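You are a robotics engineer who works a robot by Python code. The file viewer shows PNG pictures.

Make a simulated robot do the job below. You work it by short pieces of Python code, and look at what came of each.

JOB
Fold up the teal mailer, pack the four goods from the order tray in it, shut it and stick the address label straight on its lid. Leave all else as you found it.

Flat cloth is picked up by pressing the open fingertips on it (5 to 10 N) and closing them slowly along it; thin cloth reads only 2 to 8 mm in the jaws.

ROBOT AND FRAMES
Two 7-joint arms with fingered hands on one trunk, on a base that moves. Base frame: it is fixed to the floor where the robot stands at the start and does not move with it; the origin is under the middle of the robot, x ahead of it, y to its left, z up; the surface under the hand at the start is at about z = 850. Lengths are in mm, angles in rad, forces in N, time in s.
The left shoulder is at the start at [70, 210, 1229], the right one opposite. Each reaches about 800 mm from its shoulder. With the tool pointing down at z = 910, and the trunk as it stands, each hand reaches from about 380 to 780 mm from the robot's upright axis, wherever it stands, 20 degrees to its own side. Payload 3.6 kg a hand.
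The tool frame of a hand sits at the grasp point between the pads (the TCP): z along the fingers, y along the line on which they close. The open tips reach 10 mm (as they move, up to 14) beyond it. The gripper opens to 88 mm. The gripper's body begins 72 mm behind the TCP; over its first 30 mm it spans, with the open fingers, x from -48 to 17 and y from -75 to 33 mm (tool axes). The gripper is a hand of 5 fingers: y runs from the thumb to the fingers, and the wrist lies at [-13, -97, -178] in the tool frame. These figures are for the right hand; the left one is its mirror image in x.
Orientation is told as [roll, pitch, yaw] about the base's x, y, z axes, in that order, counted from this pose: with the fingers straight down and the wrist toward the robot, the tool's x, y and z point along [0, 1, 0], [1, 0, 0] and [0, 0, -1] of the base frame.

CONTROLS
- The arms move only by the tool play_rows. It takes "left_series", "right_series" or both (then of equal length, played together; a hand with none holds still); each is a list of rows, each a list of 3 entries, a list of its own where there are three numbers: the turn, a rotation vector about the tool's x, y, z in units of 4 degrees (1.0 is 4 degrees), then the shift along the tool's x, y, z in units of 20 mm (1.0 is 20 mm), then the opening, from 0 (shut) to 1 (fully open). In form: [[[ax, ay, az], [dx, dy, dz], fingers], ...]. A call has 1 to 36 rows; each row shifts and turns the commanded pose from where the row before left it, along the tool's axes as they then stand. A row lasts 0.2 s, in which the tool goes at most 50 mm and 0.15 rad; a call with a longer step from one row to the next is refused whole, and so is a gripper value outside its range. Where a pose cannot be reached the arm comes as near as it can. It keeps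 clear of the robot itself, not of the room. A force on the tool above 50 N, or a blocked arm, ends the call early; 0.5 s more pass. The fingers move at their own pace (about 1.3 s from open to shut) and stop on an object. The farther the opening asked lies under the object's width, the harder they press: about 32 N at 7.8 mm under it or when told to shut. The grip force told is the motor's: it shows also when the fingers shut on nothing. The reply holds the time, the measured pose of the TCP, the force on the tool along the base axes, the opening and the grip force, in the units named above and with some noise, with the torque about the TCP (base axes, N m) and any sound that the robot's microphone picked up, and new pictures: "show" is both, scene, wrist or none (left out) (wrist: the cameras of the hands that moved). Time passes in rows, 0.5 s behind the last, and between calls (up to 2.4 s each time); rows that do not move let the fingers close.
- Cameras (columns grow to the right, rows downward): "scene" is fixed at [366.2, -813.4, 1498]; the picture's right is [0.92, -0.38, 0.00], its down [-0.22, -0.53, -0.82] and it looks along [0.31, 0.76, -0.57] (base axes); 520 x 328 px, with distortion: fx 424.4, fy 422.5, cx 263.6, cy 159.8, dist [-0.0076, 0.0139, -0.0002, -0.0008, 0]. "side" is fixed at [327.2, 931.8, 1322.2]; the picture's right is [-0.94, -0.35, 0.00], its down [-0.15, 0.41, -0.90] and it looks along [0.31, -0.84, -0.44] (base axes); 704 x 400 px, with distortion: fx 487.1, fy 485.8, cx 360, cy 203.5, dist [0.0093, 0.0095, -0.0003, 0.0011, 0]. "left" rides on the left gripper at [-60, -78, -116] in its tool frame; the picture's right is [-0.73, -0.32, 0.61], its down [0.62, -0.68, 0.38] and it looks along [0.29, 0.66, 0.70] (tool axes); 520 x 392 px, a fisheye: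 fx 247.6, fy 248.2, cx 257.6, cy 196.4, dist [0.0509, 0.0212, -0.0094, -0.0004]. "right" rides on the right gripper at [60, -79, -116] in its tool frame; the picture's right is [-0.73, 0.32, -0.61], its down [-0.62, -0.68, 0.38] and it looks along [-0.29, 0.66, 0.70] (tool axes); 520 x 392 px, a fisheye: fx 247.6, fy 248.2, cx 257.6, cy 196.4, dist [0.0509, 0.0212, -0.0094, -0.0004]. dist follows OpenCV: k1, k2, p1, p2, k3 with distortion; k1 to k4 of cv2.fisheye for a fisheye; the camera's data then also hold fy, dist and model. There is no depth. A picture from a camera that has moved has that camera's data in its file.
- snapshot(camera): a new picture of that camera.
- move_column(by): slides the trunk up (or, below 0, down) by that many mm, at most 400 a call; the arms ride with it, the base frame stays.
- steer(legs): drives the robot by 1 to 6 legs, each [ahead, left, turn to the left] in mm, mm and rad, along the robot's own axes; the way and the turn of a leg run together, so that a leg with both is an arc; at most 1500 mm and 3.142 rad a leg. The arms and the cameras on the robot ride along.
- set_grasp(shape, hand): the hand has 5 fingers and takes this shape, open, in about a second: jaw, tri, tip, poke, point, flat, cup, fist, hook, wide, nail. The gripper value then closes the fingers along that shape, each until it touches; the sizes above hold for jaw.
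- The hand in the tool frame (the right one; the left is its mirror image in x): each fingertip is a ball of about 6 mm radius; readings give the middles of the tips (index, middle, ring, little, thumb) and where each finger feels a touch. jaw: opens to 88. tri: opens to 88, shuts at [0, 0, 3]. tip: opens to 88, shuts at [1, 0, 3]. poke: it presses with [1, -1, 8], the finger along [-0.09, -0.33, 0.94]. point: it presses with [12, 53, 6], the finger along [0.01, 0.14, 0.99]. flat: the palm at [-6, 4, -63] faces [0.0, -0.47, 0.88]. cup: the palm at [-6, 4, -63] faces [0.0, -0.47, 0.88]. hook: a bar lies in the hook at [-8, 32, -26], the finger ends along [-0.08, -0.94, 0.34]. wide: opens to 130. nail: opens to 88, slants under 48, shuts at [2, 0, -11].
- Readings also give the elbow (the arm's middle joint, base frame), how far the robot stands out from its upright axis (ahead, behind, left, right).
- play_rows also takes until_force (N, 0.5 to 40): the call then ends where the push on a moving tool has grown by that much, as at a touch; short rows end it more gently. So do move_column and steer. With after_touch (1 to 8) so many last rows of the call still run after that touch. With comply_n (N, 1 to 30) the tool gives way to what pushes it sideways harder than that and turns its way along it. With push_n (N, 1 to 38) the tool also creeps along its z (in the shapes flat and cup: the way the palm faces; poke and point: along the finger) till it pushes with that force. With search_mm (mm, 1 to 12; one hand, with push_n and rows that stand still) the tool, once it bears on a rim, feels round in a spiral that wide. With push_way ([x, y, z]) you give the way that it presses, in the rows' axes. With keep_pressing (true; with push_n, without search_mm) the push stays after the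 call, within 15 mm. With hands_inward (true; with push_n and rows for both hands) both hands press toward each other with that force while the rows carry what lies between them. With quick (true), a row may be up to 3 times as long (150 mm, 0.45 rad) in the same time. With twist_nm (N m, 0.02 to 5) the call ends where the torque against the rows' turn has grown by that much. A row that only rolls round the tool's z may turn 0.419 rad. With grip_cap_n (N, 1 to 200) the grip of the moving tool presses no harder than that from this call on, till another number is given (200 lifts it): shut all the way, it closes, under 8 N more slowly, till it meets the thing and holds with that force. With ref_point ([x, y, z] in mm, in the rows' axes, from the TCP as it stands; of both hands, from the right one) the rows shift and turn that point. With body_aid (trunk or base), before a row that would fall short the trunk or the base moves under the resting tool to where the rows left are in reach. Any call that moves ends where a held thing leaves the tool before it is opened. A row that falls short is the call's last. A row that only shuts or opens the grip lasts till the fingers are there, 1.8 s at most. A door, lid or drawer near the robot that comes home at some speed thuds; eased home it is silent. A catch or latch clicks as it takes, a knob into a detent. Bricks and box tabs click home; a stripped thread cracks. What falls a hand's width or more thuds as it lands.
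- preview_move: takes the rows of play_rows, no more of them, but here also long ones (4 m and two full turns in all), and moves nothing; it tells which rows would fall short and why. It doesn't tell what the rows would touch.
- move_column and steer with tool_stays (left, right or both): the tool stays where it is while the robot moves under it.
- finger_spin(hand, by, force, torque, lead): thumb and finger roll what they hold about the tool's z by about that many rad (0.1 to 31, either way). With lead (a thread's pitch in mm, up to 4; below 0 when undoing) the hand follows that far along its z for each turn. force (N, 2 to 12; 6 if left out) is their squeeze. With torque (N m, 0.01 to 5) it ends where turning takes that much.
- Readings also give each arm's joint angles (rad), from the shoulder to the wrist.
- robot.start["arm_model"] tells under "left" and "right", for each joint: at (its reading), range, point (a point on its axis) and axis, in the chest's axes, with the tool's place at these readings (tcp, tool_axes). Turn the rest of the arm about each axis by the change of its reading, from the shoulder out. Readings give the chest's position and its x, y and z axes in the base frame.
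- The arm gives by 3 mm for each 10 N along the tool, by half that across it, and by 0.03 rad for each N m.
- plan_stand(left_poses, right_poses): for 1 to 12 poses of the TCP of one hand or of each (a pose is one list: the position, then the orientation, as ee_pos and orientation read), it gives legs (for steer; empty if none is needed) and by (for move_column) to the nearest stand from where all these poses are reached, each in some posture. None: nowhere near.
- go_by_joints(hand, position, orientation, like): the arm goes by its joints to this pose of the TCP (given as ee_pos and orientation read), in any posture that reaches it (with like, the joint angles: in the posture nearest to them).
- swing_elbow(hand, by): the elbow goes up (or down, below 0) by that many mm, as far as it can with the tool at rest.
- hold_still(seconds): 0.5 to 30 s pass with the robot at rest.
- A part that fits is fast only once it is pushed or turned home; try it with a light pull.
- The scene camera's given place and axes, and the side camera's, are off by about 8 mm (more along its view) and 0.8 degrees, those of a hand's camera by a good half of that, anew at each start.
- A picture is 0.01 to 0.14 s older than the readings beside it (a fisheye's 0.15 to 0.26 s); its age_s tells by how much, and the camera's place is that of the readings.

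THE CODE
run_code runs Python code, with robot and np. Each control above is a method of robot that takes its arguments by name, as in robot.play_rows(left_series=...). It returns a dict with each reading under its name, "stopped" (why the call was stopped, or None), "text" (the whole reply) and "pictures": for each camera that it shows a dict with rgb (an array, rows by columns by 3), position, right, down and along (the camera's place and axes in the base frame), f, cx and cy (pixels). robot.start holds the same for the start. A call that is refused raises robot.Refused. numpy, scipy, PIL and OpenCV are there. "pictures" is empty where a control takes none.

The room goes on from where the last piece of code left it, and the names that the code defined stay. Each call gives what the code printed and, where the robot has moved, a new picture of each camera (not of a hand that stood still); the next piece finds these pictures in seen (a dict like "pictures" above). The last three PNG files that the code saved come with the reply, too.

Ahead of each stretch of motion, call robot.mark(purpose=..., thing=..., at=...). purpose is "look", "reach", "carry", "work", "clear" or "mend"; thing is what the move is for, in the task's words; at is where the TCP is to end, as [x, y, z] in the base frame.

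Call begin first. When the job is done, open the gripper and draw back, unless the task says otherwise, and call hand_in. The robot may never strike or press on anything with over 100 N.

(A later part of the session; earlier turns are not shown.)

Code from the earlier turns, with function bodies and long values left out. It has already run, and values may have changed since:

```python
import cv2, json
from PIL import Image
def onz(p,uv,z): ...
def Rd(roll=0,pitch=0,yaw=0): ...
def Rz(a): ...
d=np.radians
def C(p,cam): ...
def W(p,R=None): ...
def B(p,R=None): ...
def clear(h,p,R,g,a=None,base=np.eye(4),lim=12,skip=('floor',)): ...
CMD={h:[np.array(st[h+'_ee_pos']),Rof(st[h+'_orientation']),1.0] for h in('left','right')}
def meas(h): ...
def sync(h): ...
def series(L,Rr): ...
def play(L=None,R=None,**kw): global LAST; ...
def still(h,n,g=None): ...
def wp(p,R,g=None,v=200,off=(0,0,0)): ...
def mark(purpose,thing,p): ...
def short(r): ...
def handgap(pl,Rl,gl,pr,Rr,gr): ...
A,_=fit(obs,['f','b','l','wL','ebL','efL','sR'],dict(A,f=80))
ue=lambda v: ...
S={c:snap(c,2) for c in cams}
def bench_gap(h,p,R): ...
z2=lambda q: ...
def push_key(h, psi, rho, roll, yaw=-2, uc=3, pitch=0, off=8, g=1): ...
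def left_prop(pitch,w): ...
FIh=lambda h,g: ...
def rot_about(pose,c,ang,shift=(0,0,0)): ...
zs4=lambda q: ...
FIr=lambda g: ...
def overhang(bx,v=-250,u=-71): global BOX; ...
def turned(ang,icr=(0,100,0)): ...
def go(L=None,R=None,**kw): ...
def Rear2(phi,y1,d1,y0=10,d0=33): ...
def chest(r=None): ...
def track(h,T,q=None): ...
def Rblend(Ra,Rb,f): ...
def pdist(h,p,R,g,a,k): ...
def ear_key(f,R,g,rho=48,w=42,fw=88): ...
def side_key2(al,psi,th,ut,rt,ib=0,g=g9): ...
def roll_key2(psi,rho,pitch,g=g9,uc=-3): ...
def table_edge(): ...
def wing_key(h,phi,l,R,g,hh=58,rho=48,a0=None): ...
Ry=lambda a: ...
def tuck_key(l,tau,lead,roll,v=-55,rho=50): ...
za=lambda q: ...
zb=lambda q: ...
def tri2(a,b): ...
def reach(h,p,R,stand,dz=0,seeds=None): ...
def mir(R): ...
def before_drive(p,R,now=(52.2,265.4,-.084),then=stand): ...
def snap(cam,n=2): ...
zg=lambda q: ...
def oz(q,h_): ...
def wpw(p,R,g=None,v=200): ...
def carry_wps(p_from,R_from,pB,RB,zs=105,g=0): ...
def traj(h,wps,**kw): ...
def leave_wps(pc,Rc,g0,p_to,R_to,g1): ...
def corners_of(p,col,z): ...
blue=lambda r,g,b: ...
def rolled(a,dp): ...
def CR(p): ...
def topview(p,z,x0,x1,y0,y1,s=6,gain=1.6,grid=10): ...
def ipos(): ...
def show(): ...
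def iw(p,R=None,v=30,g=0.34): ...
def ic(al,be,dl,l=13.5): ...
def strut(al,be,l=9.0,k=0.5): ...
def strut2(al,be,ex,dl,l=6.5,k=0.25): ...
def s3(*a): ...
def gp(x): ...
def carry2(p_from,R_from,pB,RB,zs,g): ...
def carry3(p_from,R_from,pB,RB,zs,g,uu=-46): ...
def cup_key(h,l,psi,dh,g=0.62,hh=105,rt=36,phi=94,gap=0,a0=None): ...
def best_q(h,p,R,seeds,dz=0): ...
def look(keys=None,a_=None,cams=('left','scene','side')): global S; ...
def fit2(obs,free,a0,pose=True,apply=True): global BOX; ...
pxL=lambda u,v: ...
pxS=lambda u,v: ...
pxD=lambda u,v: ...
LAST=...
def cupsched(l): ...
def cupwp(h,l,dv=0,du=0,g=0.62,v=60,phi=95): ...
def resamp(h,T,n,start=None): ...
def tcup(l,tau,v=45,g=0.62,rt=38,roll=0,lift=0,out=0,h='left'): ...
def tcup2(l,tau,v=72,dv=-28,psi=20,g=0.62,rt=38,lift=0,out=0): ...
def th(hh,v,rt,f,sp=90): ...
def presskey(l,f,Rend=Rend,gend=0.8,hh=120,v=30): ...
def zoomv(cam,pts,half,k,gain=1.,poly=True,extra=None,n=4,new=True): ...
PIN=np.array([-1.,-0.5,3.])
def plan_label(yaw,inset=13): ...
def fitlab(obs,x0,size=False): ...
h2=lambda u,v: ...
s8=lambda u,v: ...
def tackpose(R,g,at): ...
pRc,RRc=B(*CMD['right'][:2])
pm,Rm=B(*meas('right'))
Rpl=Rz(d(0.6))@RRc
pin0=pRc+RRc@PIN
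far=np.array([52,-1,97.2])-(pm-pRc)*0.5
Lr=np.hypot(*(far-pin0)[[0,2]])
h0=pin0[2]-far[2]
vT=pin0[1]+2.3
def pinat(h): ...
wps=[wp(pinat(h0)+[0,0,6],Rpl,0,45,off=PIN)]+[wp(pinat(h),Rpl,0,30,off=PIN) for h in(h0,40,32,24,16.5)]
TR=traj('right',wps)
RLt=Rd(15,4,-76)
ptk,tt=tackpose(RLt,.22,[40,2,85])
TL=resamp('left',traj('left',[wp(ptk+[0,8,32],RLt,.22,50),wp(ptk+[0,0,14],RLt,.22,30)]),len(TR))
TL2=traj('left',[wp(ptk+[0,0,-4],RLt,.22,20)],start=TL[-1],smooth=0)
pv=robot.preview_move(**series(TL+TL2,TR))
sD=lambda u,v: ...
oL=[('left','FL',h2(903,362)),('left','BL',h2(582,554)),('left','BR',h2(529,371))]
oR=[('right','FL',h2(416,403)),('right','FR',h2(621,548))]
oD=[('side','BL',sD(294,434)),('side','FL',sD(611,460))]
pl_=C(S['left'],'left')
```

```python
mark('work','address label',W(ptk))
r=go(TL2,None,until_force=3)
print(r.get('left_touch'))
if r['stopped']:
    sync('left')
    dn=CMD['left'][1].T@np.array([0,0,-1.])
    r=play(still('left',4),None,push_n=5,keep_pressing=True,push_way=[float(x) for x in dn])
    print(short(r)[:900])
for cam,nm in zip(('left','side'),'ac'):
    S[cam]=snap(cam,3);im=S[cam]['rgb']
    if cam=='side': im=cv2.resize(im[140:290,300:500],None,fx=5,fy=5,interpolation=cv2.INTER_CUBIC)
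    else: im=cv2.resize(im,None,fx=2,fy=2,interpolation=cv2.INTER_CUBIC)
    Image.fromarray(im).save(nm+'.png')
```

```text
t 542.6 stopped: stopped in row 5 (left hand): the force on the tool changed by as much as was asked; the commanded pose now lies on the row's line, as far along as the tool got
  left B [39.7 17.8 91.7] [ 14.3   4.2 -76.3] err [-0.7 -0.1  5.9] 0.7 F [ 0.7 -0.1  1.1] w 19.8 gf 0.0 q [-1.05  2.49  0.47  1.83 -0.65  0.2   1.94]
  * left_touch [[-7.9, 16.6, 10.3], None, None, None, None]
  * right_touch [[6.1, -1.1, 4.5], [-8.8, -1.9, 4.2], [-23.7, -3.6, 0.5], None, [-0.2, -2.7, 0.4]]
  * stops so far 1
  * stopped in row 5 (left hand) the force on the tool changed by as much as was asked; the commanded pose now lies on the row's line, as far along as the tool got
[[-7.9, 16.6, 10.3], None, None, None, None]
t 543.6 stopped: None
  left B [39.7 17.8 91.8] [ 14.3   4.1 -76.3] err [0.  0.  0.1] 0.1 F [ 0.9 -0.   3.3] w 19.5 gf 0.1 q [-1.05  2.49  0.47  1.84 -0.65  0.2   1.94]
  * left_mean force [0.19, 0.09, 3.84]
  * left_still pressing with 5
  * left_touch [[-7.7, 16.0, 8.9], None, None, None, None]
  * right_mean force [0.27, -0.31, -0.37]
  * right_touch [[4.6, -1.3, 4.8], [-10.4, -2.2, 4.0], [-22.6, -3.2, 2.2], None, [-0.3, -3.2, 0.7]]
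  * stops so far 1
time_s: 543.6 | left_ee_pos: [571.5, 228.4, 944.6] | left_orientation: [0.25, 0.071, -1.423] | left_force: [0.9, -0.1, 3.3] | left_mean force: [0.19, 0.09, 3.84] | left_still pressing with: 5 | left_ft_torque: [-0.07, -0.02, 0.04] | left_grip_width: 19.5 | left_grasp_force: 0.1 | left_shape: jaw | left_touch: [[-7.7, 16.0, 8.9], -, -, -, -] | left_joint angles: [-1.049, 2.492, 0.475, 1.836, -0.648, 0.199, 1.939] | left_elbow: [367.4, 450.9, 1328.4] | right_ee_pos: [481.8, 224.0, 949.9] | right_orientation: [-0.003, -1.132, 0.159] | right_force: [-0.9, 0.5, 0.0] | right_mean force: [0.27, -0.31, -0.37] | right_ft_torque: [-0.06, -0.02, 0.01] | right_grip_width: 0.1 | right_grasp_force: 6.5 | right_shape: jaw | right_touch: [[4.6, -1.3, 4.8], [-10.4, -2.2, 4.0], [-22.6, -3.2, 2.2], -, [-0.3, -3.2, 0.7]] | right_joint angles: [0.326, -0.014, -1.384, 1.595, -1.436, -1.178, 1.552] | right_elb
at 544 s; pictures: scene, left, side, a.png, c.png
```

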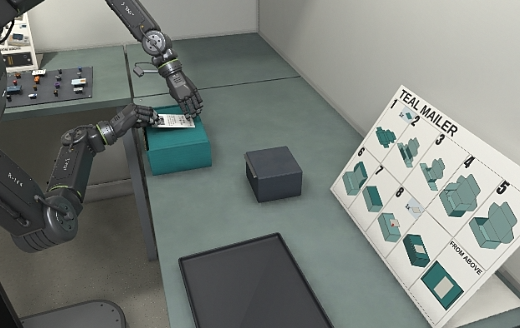

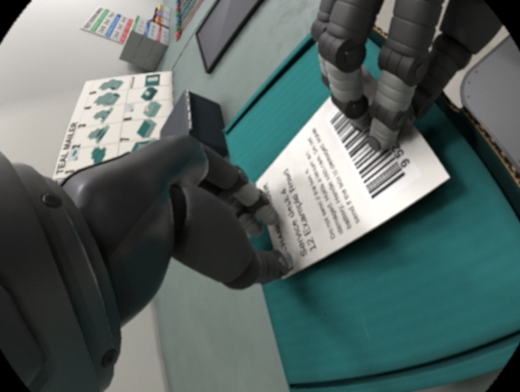

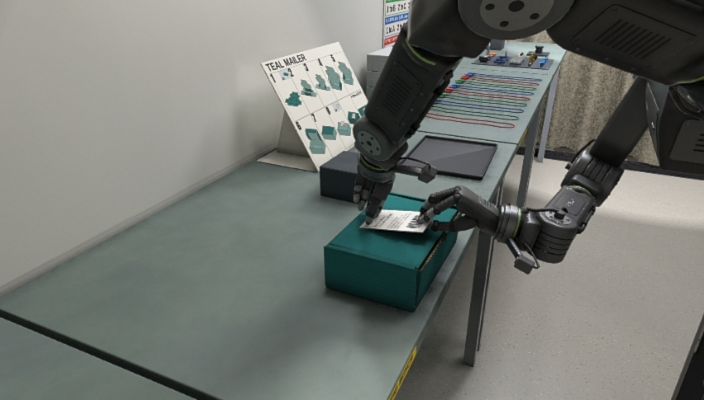

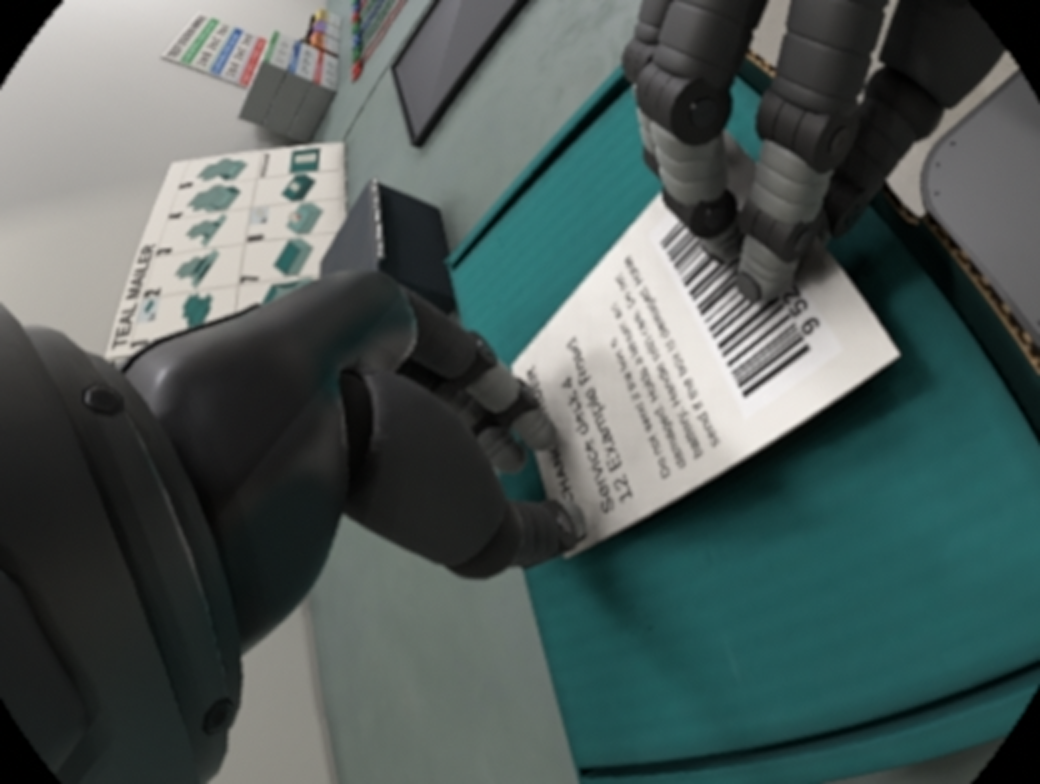

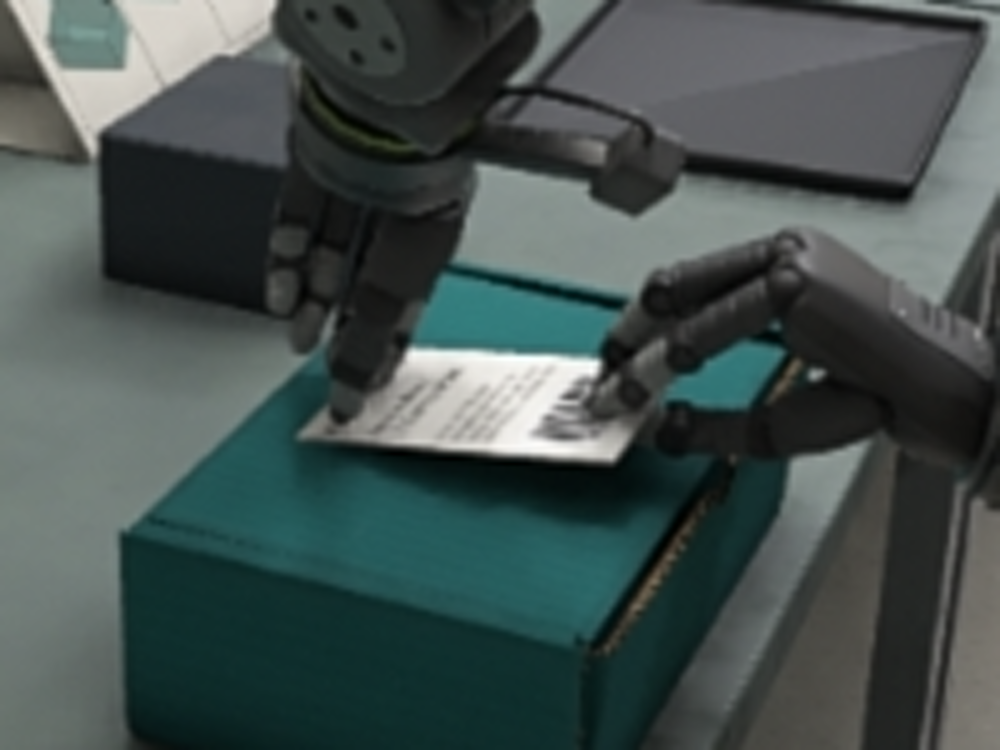

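```python
pRc,RRc=B(*CMD['right'][:2]);hd=np.array([np.cos(d(22)),np.sin(d(22)),0])
T=[list(wp(pRc+[1,0,2.5],RRc,.12)[:3]),list(wp(pRc+[1.5,0,4],RRc,.14)[:3])]
T+=traj('right',[wp(pRc+[1.5,0,4]-30*hd,RRc,.14,50),wp(pRc+[-38,-30,16],Rd(0,-62,18),.25,90),wp(pRc+[-48,-110,50],Rd(0,-50,25),.6,150)],start=T[-1])
for p,R,g in T: print(B(p).round(1),round(g,2),clear('right',*B(p,R),max(g,.02),A,lim=8),handgap(*B(*meas('left')),.22,*B(p,R),max(g,.02))[2])
mark('clear','address label',T[-1][0])
r=go(None,T)
print(short(r)[:500])
for cam,nm in zip(('left','side'),'ac'):
    S[cam]=snap(cam,3);im=S[cam]['rgb']
    if cam=='side': im=cv2.resize(im[140:290,300:500],None,fx=5,fy=5,interpolation=cv2.INTER_CUBIC)
    else: im=cv2.resize(im,None,fx=2,fy=2,interpolation=cv2.INTER_CUBIC)
    Image.fromarray(im).save(nm+'.png')
Image.fromarray(topview(C(S['left'],'left'),931,430,640,80,350,s=4,gain=1.1,grid=10)).save('b.png')
```

```text
[-48.7   2.7  98.7] 0.12 {'front': ('thumb', 5.7), 'lid': ('thumb', 2.3), 'tuck': ('thumb', 3.8)} 58
[-48.2   2.7 100.2] 0.14 {'front': ('thumb', 6.8), 'lid': ('thumb', 3.1), 'tuck': ('thumb', 4.8)} 56
[-52.9   0.8 100.2] 0.14 {'front': ('thumb', 5.6), 'lid': ('thumb', 3.1), 'tuck': ('thumb', 4.4)} 61
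[-60.9  -2.5 100.2] 0.14 {'front': ('thumb', 4.0), 'lid': ('thumb', 3.1), 'tuck': ('thumb', 4.6)} 68
[-69.4  -6.1 100.4] 0.14 {'front': ('thumb', 3.8), 'lid': ('thumb', 3.3), 'tuck': ('thumb', 4.3)} 76
[-77.6 -12.  102.6] 0.16 {'front': ('thumb', 5.5), 'lid': ('thumb', 7.5), 'tuck': ('thumb', 7.8)} 81
[-85.  -24.5 110. ] 0.23 {} 86
[-89.7 -45.1 119.7] 0.33 {} 90
[-93.  -69.7 130.2] 0.44 {} 97
[-96.  -93.5 140.3] 0.55 {} 108
[ -97.7 -107.3  146.2] 0.6 {} 116
t 546.5 stopped: None
  right B [ -97.9 -106.2  148. ] [ -0.1 -49.8  25.1] err [-0.2  1.2  1.8] 0.2 F [-0.1 -0.3  0. ] w 50.9 gf 0.0 q [ 0.27  0.41 -1.29  2.35 -0.89 -1.14  1.07]
  * left_still pressing with 5
  * left_touch [[-7.4, 16.0, 9.8], None, None, None, None]
  * stops so far 1
time_s: 546.5 | left_ee_pos: [572.0, 225.9, 941.9] | left_orientation: [0.25, 0.071, -1.423] | left_force: [-1.4, -2.0, 5.7] | left_still pressing with: 5 | left_ft_torque: [-0.11, 0.01, 0.01] | left_grip_width: 19.8 | left_grasp_force: 0.1 | left_shape: jaw | left_touch: [[-7.4, 16.0, 9.8], -, -, -, -] | left_joint angles: [-1.061, 2.492, 0.478, 1.831, -0.648, 0.192, 1.934] | left_elbow: [371.2, 448.7, 1327.6] | right_ee_pos: [423.2, 117.5, 1000.8] | right_orientation: [-0.002, -0.87, 0.346] |
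at 547 s; pictures: scene, right, left, side, a.png, c.png, b.png
```

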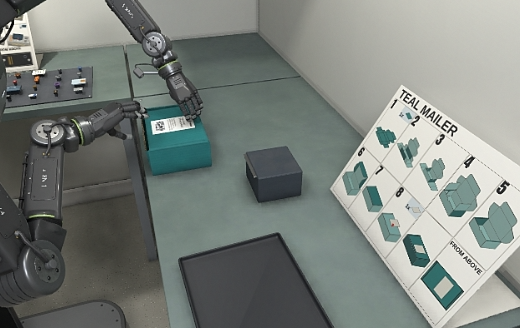

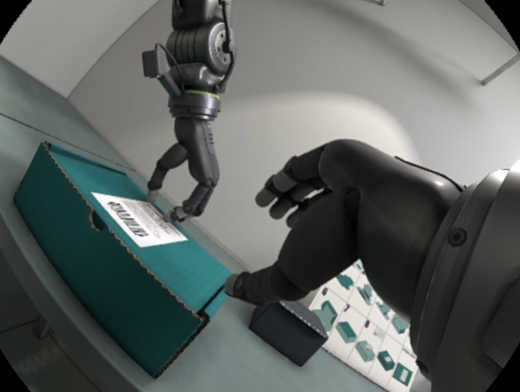

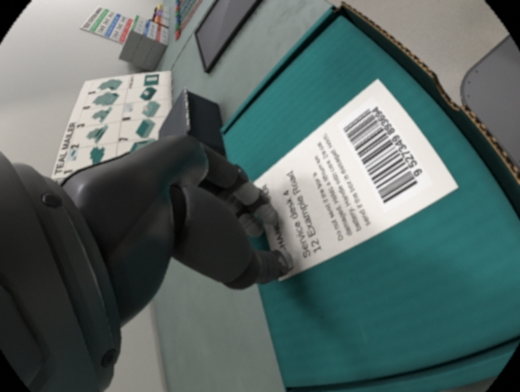

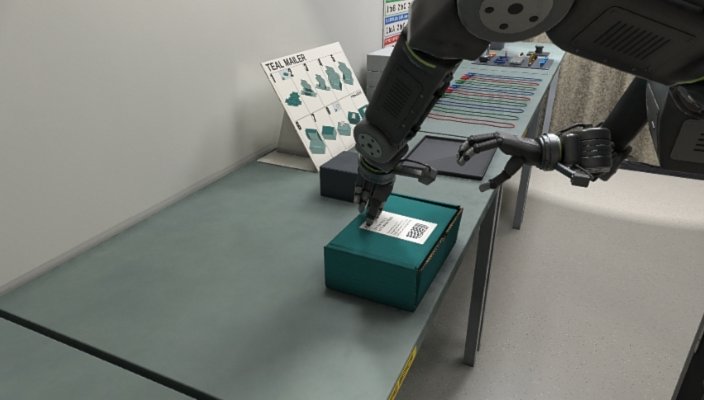

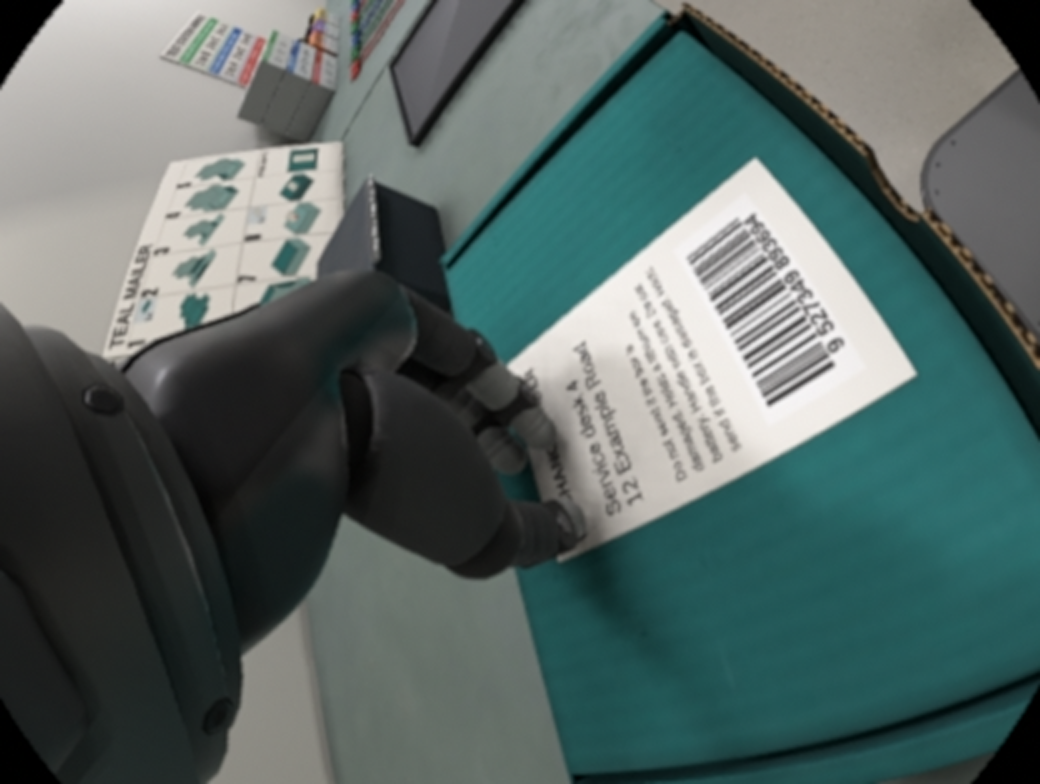

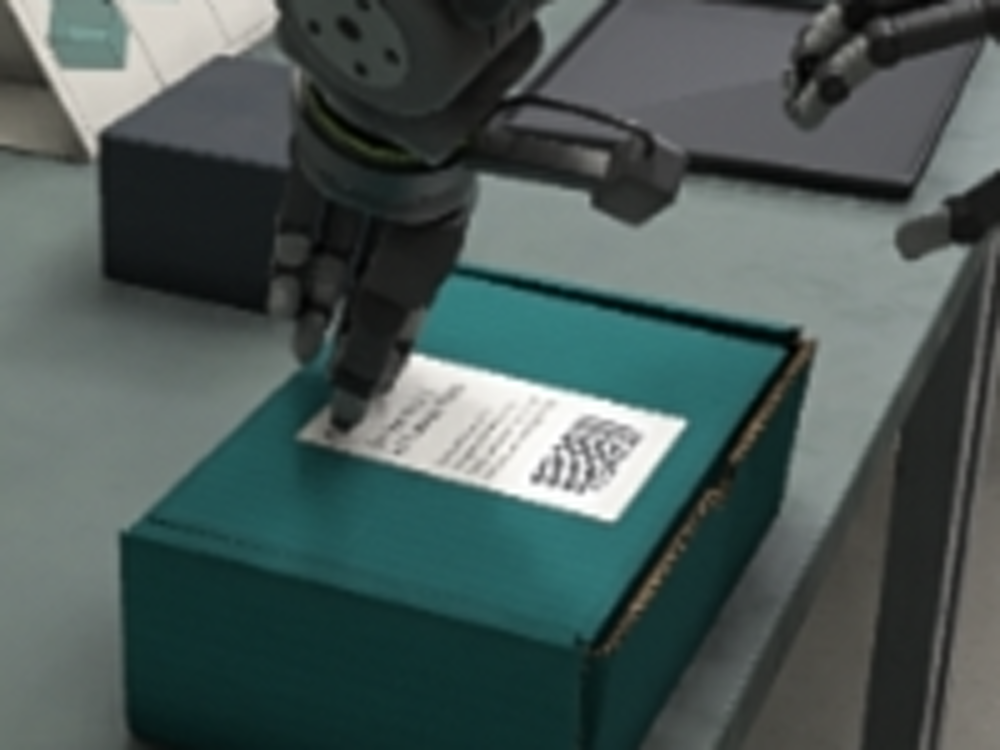

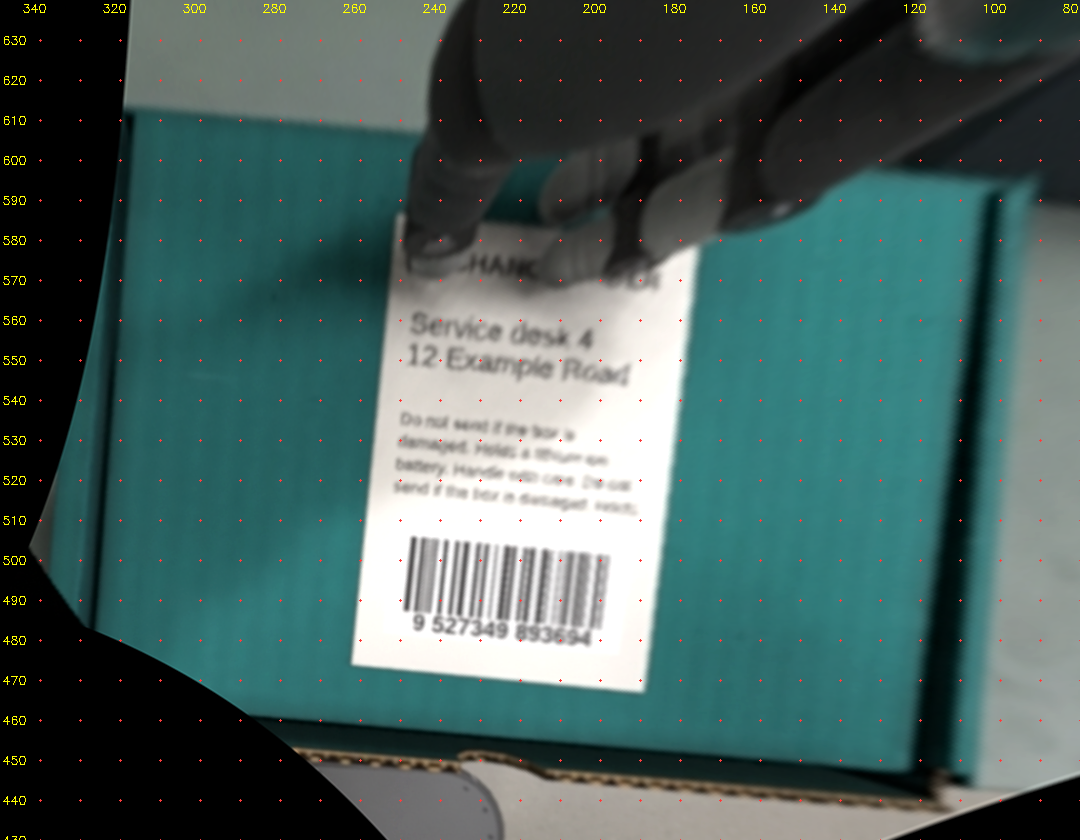

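```python
sync('left')
pLc,RLc=B(*CMD['left'][:2]);Rdab=Rd(4,0,-85);gd=.42
def dab(u,w,first=False,start=None):
    p0_=B((start or CMD['left'])[0])
    wps=[wp(p0_+[0,0,9 if first else 12],RLc if first else Rdab,None,50),wp([u,3,95],Rdab,gd,110),wp([u,3,w],Rdab,gd,25)]
    T=traj('left',wps,start=start,smooth=.3);return T+[T[-1]]*2
Ta=dab(26,84.5,True);Tb=dab(-12,83.5,start=Ta[-1]);Tc=dab(-46,82.5,start=Tb[-1])
print(len(Ta),len(Tb),len(Tc),robot.preview_move(**series(Ta+Tb+Tc,None))['text'].split('\n')[0])
print(min(handgap(*B(p,R),g,*B(*meas('right')),.6)[2] for p,R,g in Ta+Tb+Tc))
mark('work','address label',Ta[-1][0])
r=go(Ta,None)
```

```text
9 9 9 every row is in reach
59
t 548.5 stopped: None
  left B [25.2  4.9 86.7] [  4.2  -0.3 -84.9] err [-0.8  1.9  2.2] 0.4 F [-0.1  0.5  9. ] w 37.9 gf 0.1 q [-1.16  2.48  0.56  1.69 -0.28  0.5   1.54]
  * left_mean force [0.11, 0.07, 8.23]
  * left_touch [[-7.7, 24.2, 9.8], None, None, None, [-1.5, -28.4, 10.0]]
  * right_mean force [-0.06, 0.26, -0.03]
  * stops so far 1
at 549 s; pictures: scene, left, side
```

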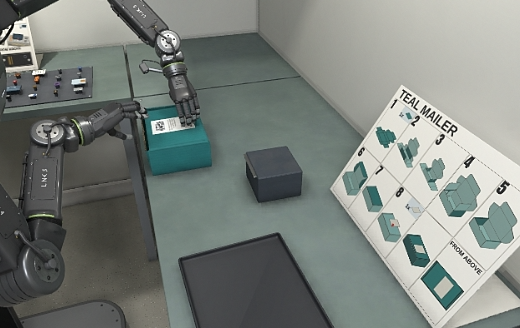

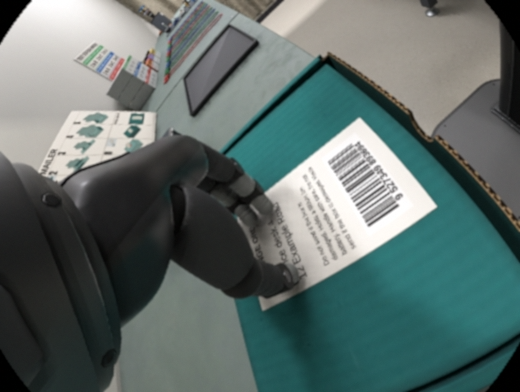

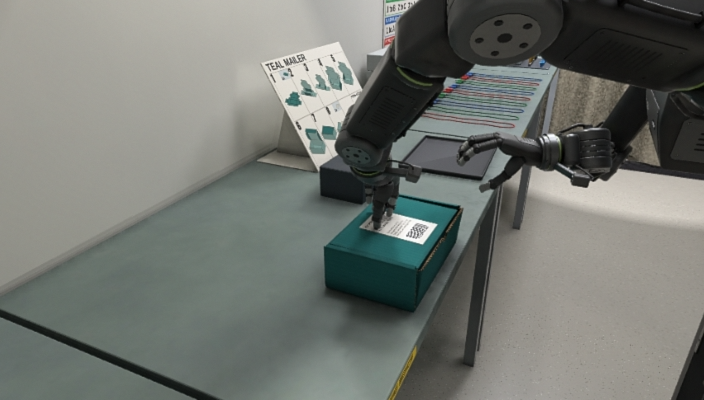

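```python
Tb=dab(-9,83.);mark('work','address label',Tb[-1][0]);r=go(Tb,None)
if r and not r['stopped'] and r['left_force'][2]<20:
    Tc=dab(-44,82.);mark('work','address label',Tc[-1][0]);r=go(Tc,None)
Image.fromarray(topview(C(snap('left',3),'left'),930,410,640,80,350,s=4,gain=1.1,grid=10)).save('b.png')
```

```text
t 550.4 stopped: None
  left B [-8.8  4.9 86.1] [  4.1  -0.2 -84.8] err [0.2 1.9 3.1] 0.3 F [-0.6 -0.4 12. ] w 36.4 gf 0.0 q [-1.09  2.44  0.5   1.84 -0.3   0.41  1.55]
  * left_mean force [-0.22, 0.44, 11.37]
  * left_touch [[-7.9, 24.6, 10.2], None, None, None, [-2.8, -29.4, 10.0]]
  * right_mean force [-0.18, 0.33, -0.02]
  * stops so far 1
t 552.5 stopped: None
  left B [-44.6   3.7  83.4] [  4.1  -0.2 -84.8] err [-0.6  0.7  1.4] 0.3 F [ 0.6 -0.8 10.6] w 38.3 gf 0.1 q [-1.02  2.4   0.42  1.98 -0.32  0.31  1.55]
  * left_mean force [0.57, 0.15, 11.3]
  * left_touch [[-8.1, 24.6, 10.0], None, None, None, [-2.6, -29.0, 9.8]]
  * right_mean force [-0.05, -0.25, -0.17]
  * stops so far 1
at 552 s; pictures: scene, left, side, b.png
```

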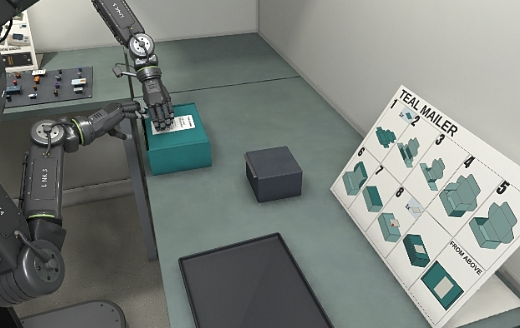

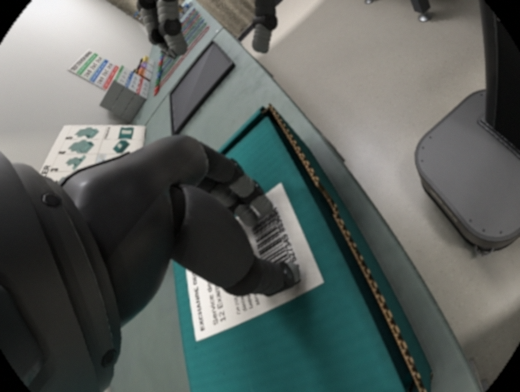

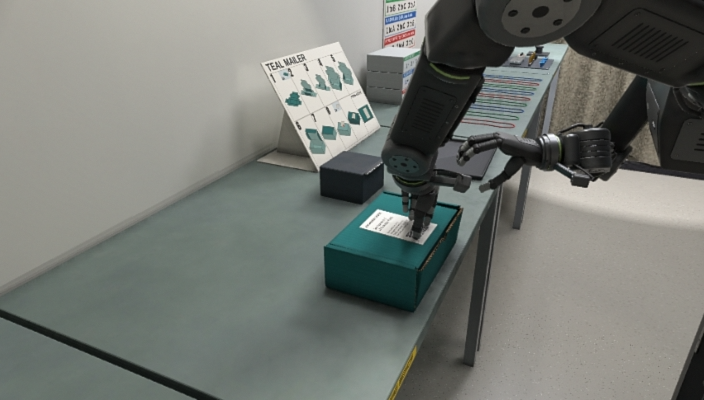

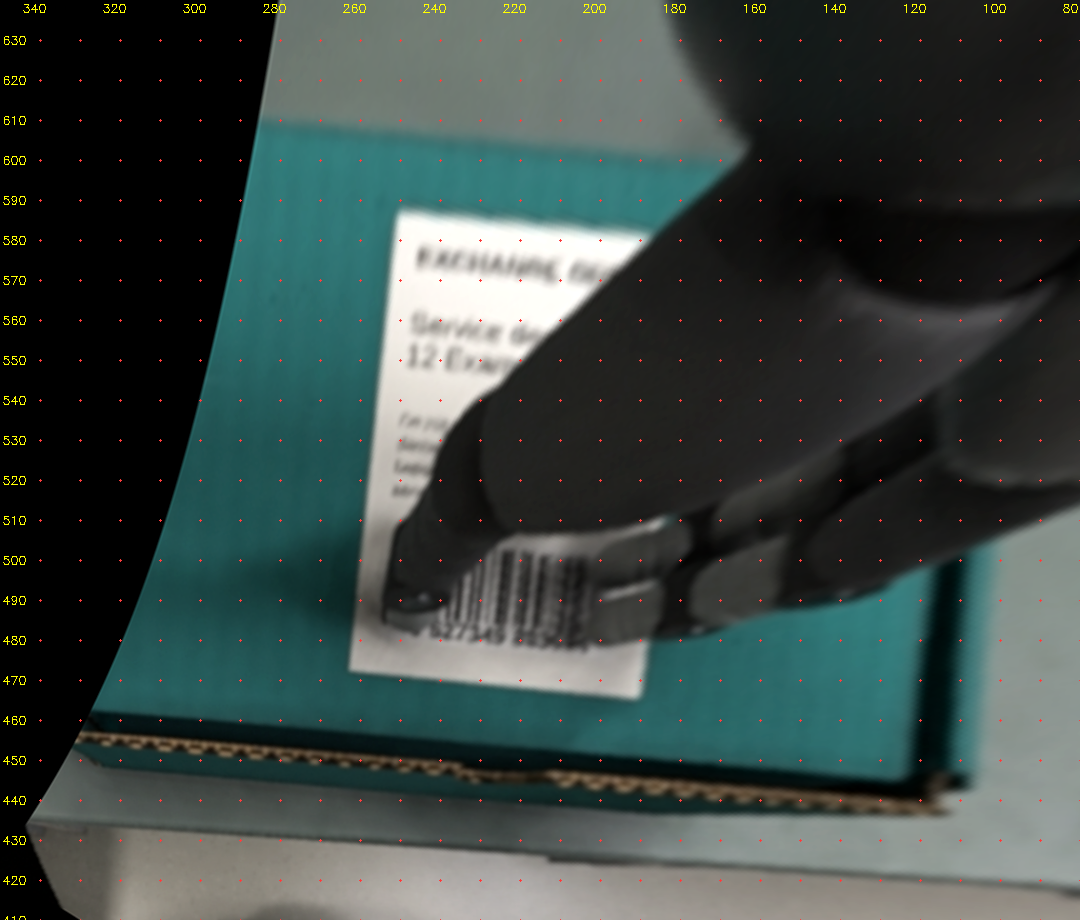

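```python
pLc,RLc=B(*CMD['left'][:2]);pRc,RRc=B(*CMD['right'][:2])
TL=traj('left',[wp(pLc+[0,0,18],RLc,.42,60),wp([-52,45,150],Rd(2,-4,-72),.7,160),wp([-70,125,195],Rd(0,-8,-55),1.0,160)])
TR=resamp('right',traj('right',[wp(pRc+[12,-90,35],Rd(0,-42,25),1.0,120)]),len(TL))
print([bench_gap('left',*B(p,R))[0] for p,R,g in TL][-1],[clear('left',*B(p,R),g,A,lim=6) for p,R,g in TL][2:5])
mark('clear','mailer',TL[-1][0])
r=go(TL,TR)
if r:
    for cam in('left','right','scene','side'): S[cam]=snap(cam,4)
    Image.fromarray(topview(C(S['left'],'left'),930,410,640,70,360,s=4,gain=1.2,grid=10)).save('a.png')
    Image.fromarray(cv2.resize(S['side']['rgb'][140:325,300:500],None,fx=5,fy=5,interpolation=cv2.INTER_CUBIC)).save('b.png')
    Image.fromarray(cv2.resize(S['right']['rgb'],None,fx=2,fy=2,interpolation=cv2.INTER_CUBIC)).save('c.png')
```

```text
389 [{}, {}, {}]
NOT PLAYED: right hand would fall short: row 5, 6, 7, 8 (row 5: joint 4 at its end (1 is at the shoulder); short by 12.0 mm and 0.017 rad; the last pose is in reach with the trunk moved by 50.0 mm; with body_aid the robot looks for a place from which the rows are in reach)
left fingertips at the last pose, as now bent (base frame): [[479.0, 324.0, 1046.0], [491.0, 331.0, 1046.0], [504.0, 338.0, 1049.0], [515.0, 344.0, 1059.0], [459.0, 370.0, 1039.0]]
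right fingertips at the last pose, as now bent (base frame): [[450.0, 40.0, 1055.0], [454.0, 27.0, 1055.0], [458.0, 12.0, 1057.0], [456.0, -1.0, 1065.0], [40
at 552 s; pictures: scene, side
```

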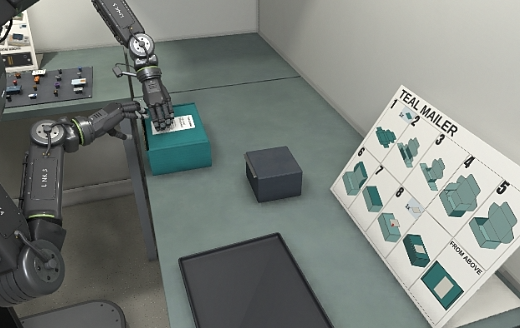

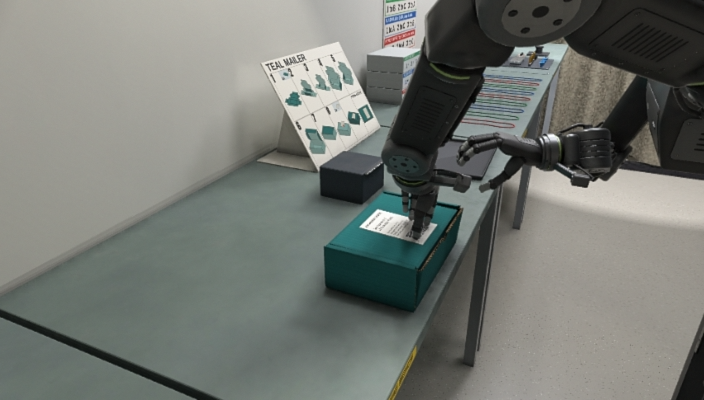

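```python
TR=resamp('right',traj('right',[wp(pRc+[55,-125,28],Rd(0,-45,22),1.0,120)]),len(TL))
print([clear('right',*B(p,R),g,A,lim=25) for p,R,g in TR],TR[-1][0].round())
mark('clear','mailer',TL[-1][0])
r=go(TL,TR)
if r:
    for cam in('left','right','scene','side'): S[cam]=snap(cam,4)
    Image.fromarray(topview(C(S['left'],'left'),930,410,640,70,360,s=4,gain=1.2,grid=10)).save('a.png')
    Image.fromarray(cv2.resize(S['side']['rgb'][140:325,300:500],None,fx=5,fy=5,interpolation=cv2.INTER_CUBIC)).save('b.png')
    Image.fromarray(cv2.resize(S['scene']['rgb'][80:210,120:320],None,fx=5,fy=5,interpolation=cv2.INTER_CUBIC)).save('c.png')
```

```text
[{}, {}, {}, {}, {}, {}, {}, {}] [ 467.  -13. 1027.]
NOT PLAYED: right hand would fall short: row 7 (row 7: joint 4 at its end (1 is at the shoulder); short by 19.0 mm and 0.017 rad; the last pose is in reach with the trunk moved by 50.0 mm; with body_aid the robot looks for a place from which the rows are in reach)
left fingertips at the last pose, as now bent (base frame): [[479.0, 324.0, 1046.0], [491.0, 331.0, 1046.0], [504.0, 338.0, 1049.0], [515.0, 344.0, 1059.0], [459.0, 370.0, 1039.0]]
right fingertips at the last pose, as now bent (base frame): [[489.0, 0.0, 1049.0], [493.0, -13.0, 1049.0], [495.0, -28.0, 1051.0], [493.0, -42.0, 1059.0], [446.0, -1
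at 552 s; pictures: scene, side
```

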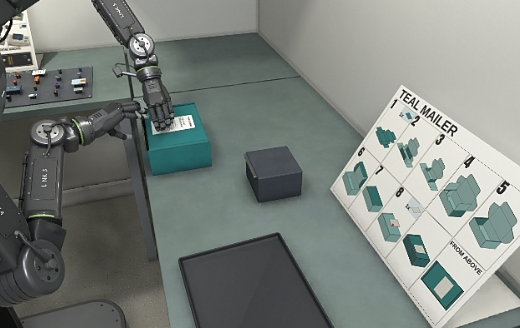

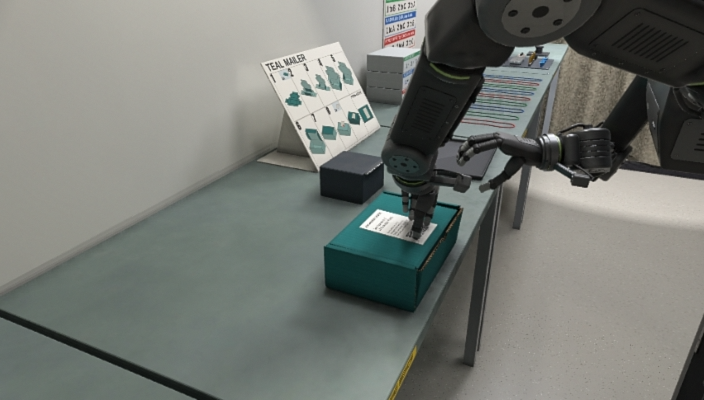

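```python
TR=resamp('right',traj('right',[wp(pRc+[55,-115,-5],Rd(0,-50,25),1.0,120)]),len(TL))
print([clear('right',*B(p,R),g,A,lim=25) for p,R,g in TR],TR[-1][0].round())
mark('clear','mailer',TL[-1][0])
r=go(TL,TR)
if r:
    for cam in('left','right','scene','side'): S[cam]=snap(cam,4)
    Image.fromarray(topview(C(S['left'],'left'),930,410,640,70,360,s=4,gain=1.2,grid=10)).save('a.png')
    Image.fromarray(cv2.resize(S['side']['rgb'][140:325,300:500],None,fx=5,fy=5,interpolation=cv2.INTER_CUBIC)).save('b.png')
    Image.fromarray(cv2.resize(S['scene']['rgb'][80:210,120:320],None,fx=5,fy=5,interpolation=cv2.INTER_CUBIC)).save('c.png')
```

```text
[{}, {}, {}, {}, {}, {}, {}, {}] [468.  -3. 994.]
t 554.6 stopped: None
  left B [-69.9 128.1 193. ] [  0.   -8.3 -55.2] err [ 0.1  3.1 -2. ] 0.3 F [-0.4 -1.1  0. ] w 82.9 gf 0.0 q [-0.17  2.12 -0.26  2.14 -0.22  0.44  1.72]
  right B [ -42.6 -219.   143.2] [ -0.1 -49.8  25. ] err [0.1 3.3 2. ] 0.2 F [ 0.4  0.2 -0.6] w 86.9 gf 0.1 q [ 0.28  0.84 -1.07  2.41 -0.74 -0.89  1.33]
  * stops so far 1
at 555 s; pictures: scene, right, left, side, a.png, b.png, c.png
```

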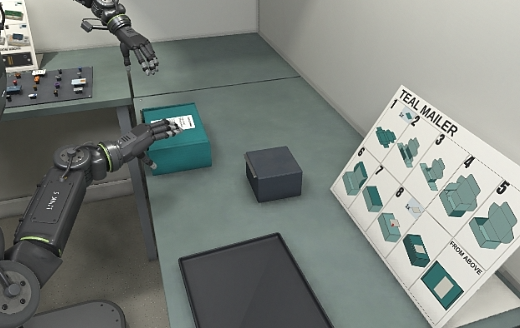

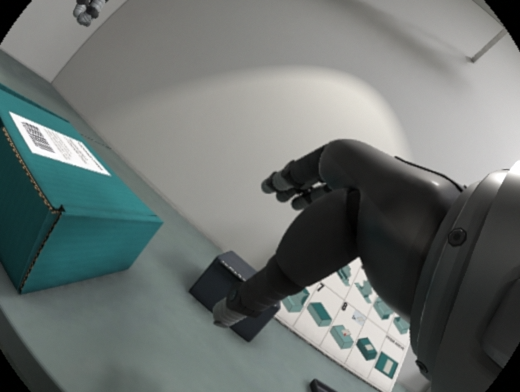

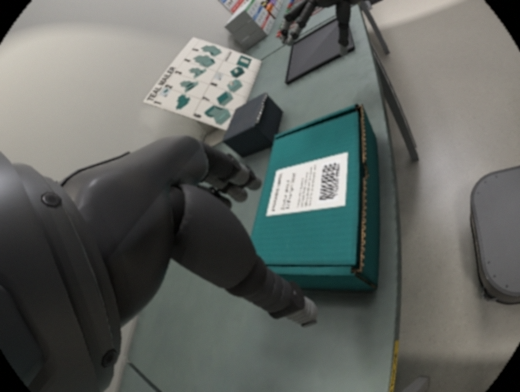

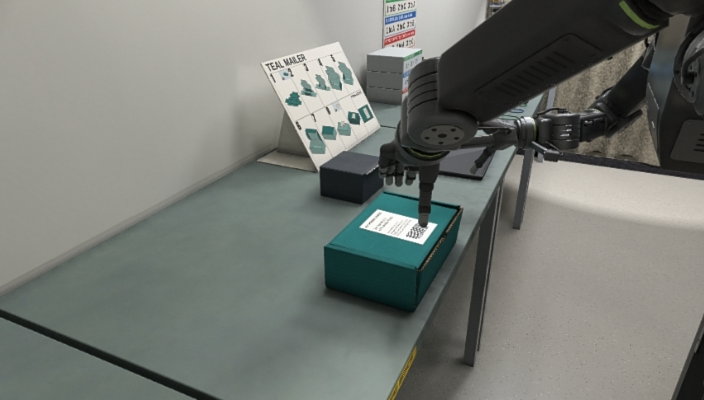

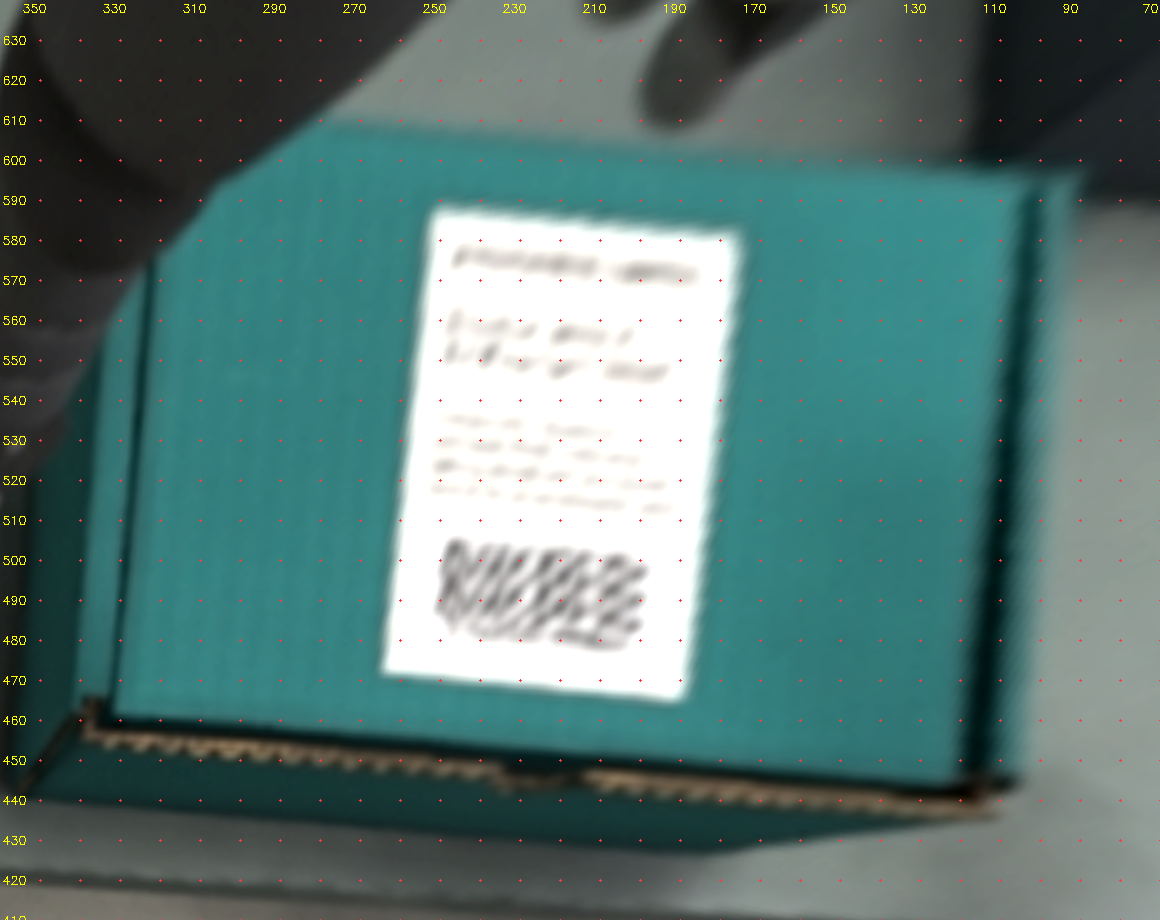

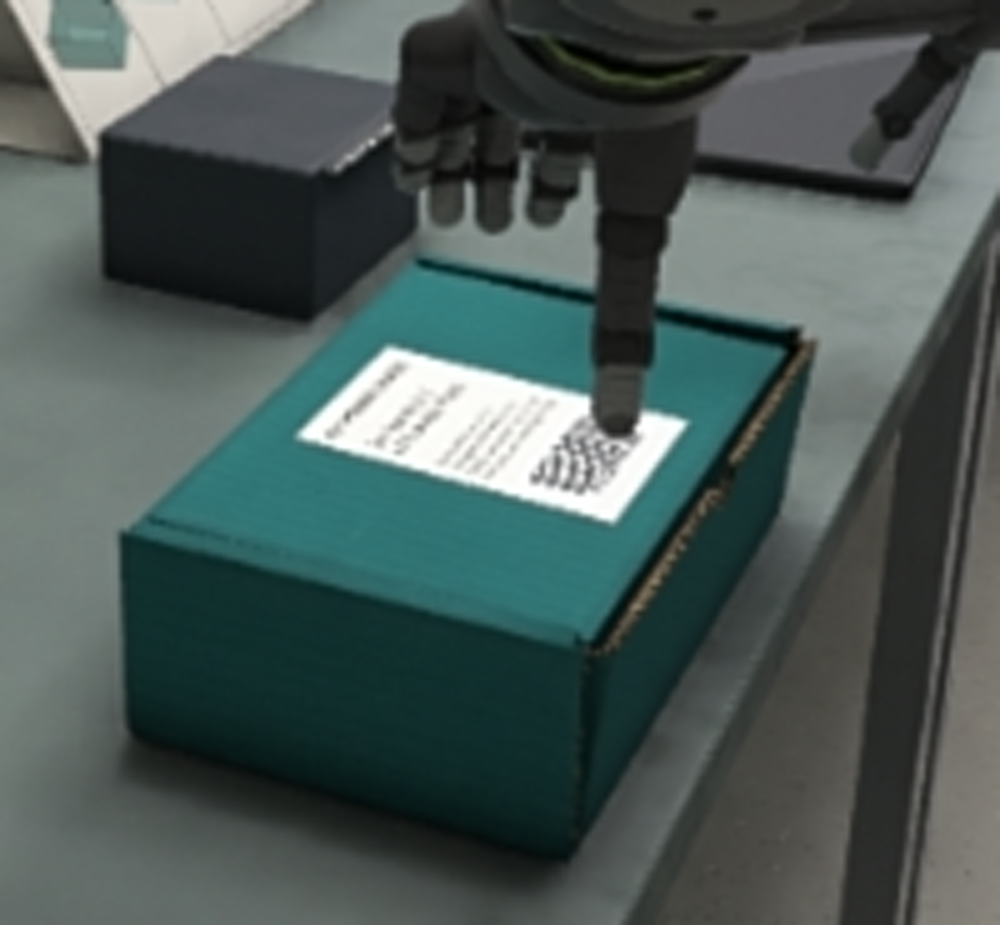

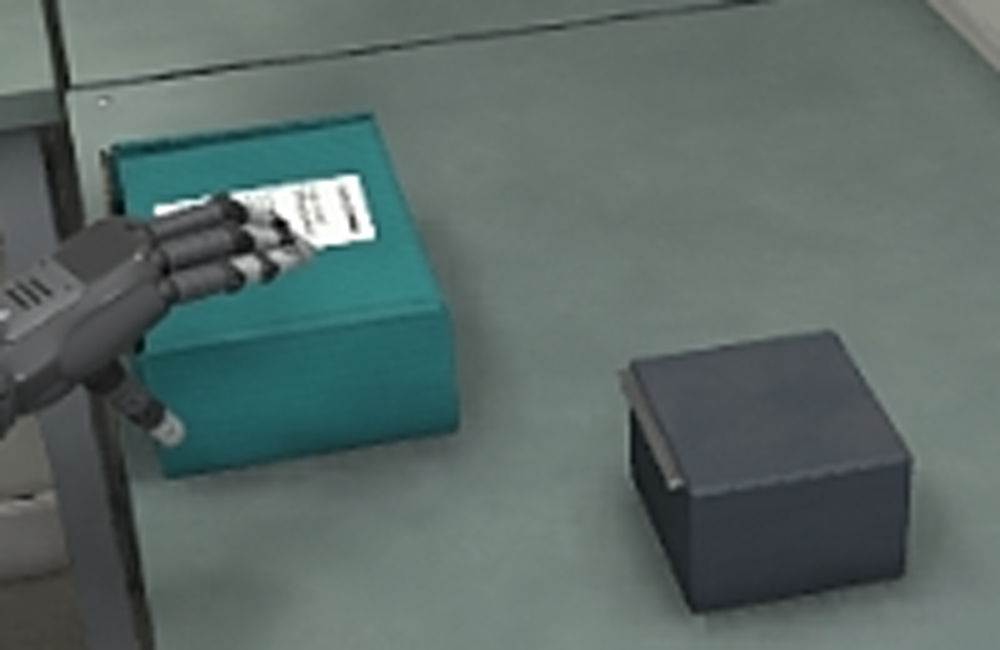

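```python
a0=S['side']['rgb'].astype(int)
r=robot.hold_still(seconds=3)
b0=snap('side',4)['rgb'];print('change on box',np.abs(a0-b0)[190:312,320:466].mean().round(2),np.percentile(np.abs(a0-b0)[190:312,320:466],99.5))
sc=snap('scene',4)['rgb']
st0=robot.start['pictures']
Image.fromarray(cv2.resize(np.vstack([st0['scene']['rgb'],sc]),None,fx=2,fy=2,interpolation=cv2.INTER_CUBIC)).save('a.png')
Image.fromarray(cv2.resize(np.vstack([st0['side']['rgb'],b0]),None,fx=1.5,fy=1.5,interpolation=cv2.INTER_CUBIC)).save('b.png')
```

```text
change on box 0.48 3.0
at 558 s; pictures: scene, side, a.png, b.png
```

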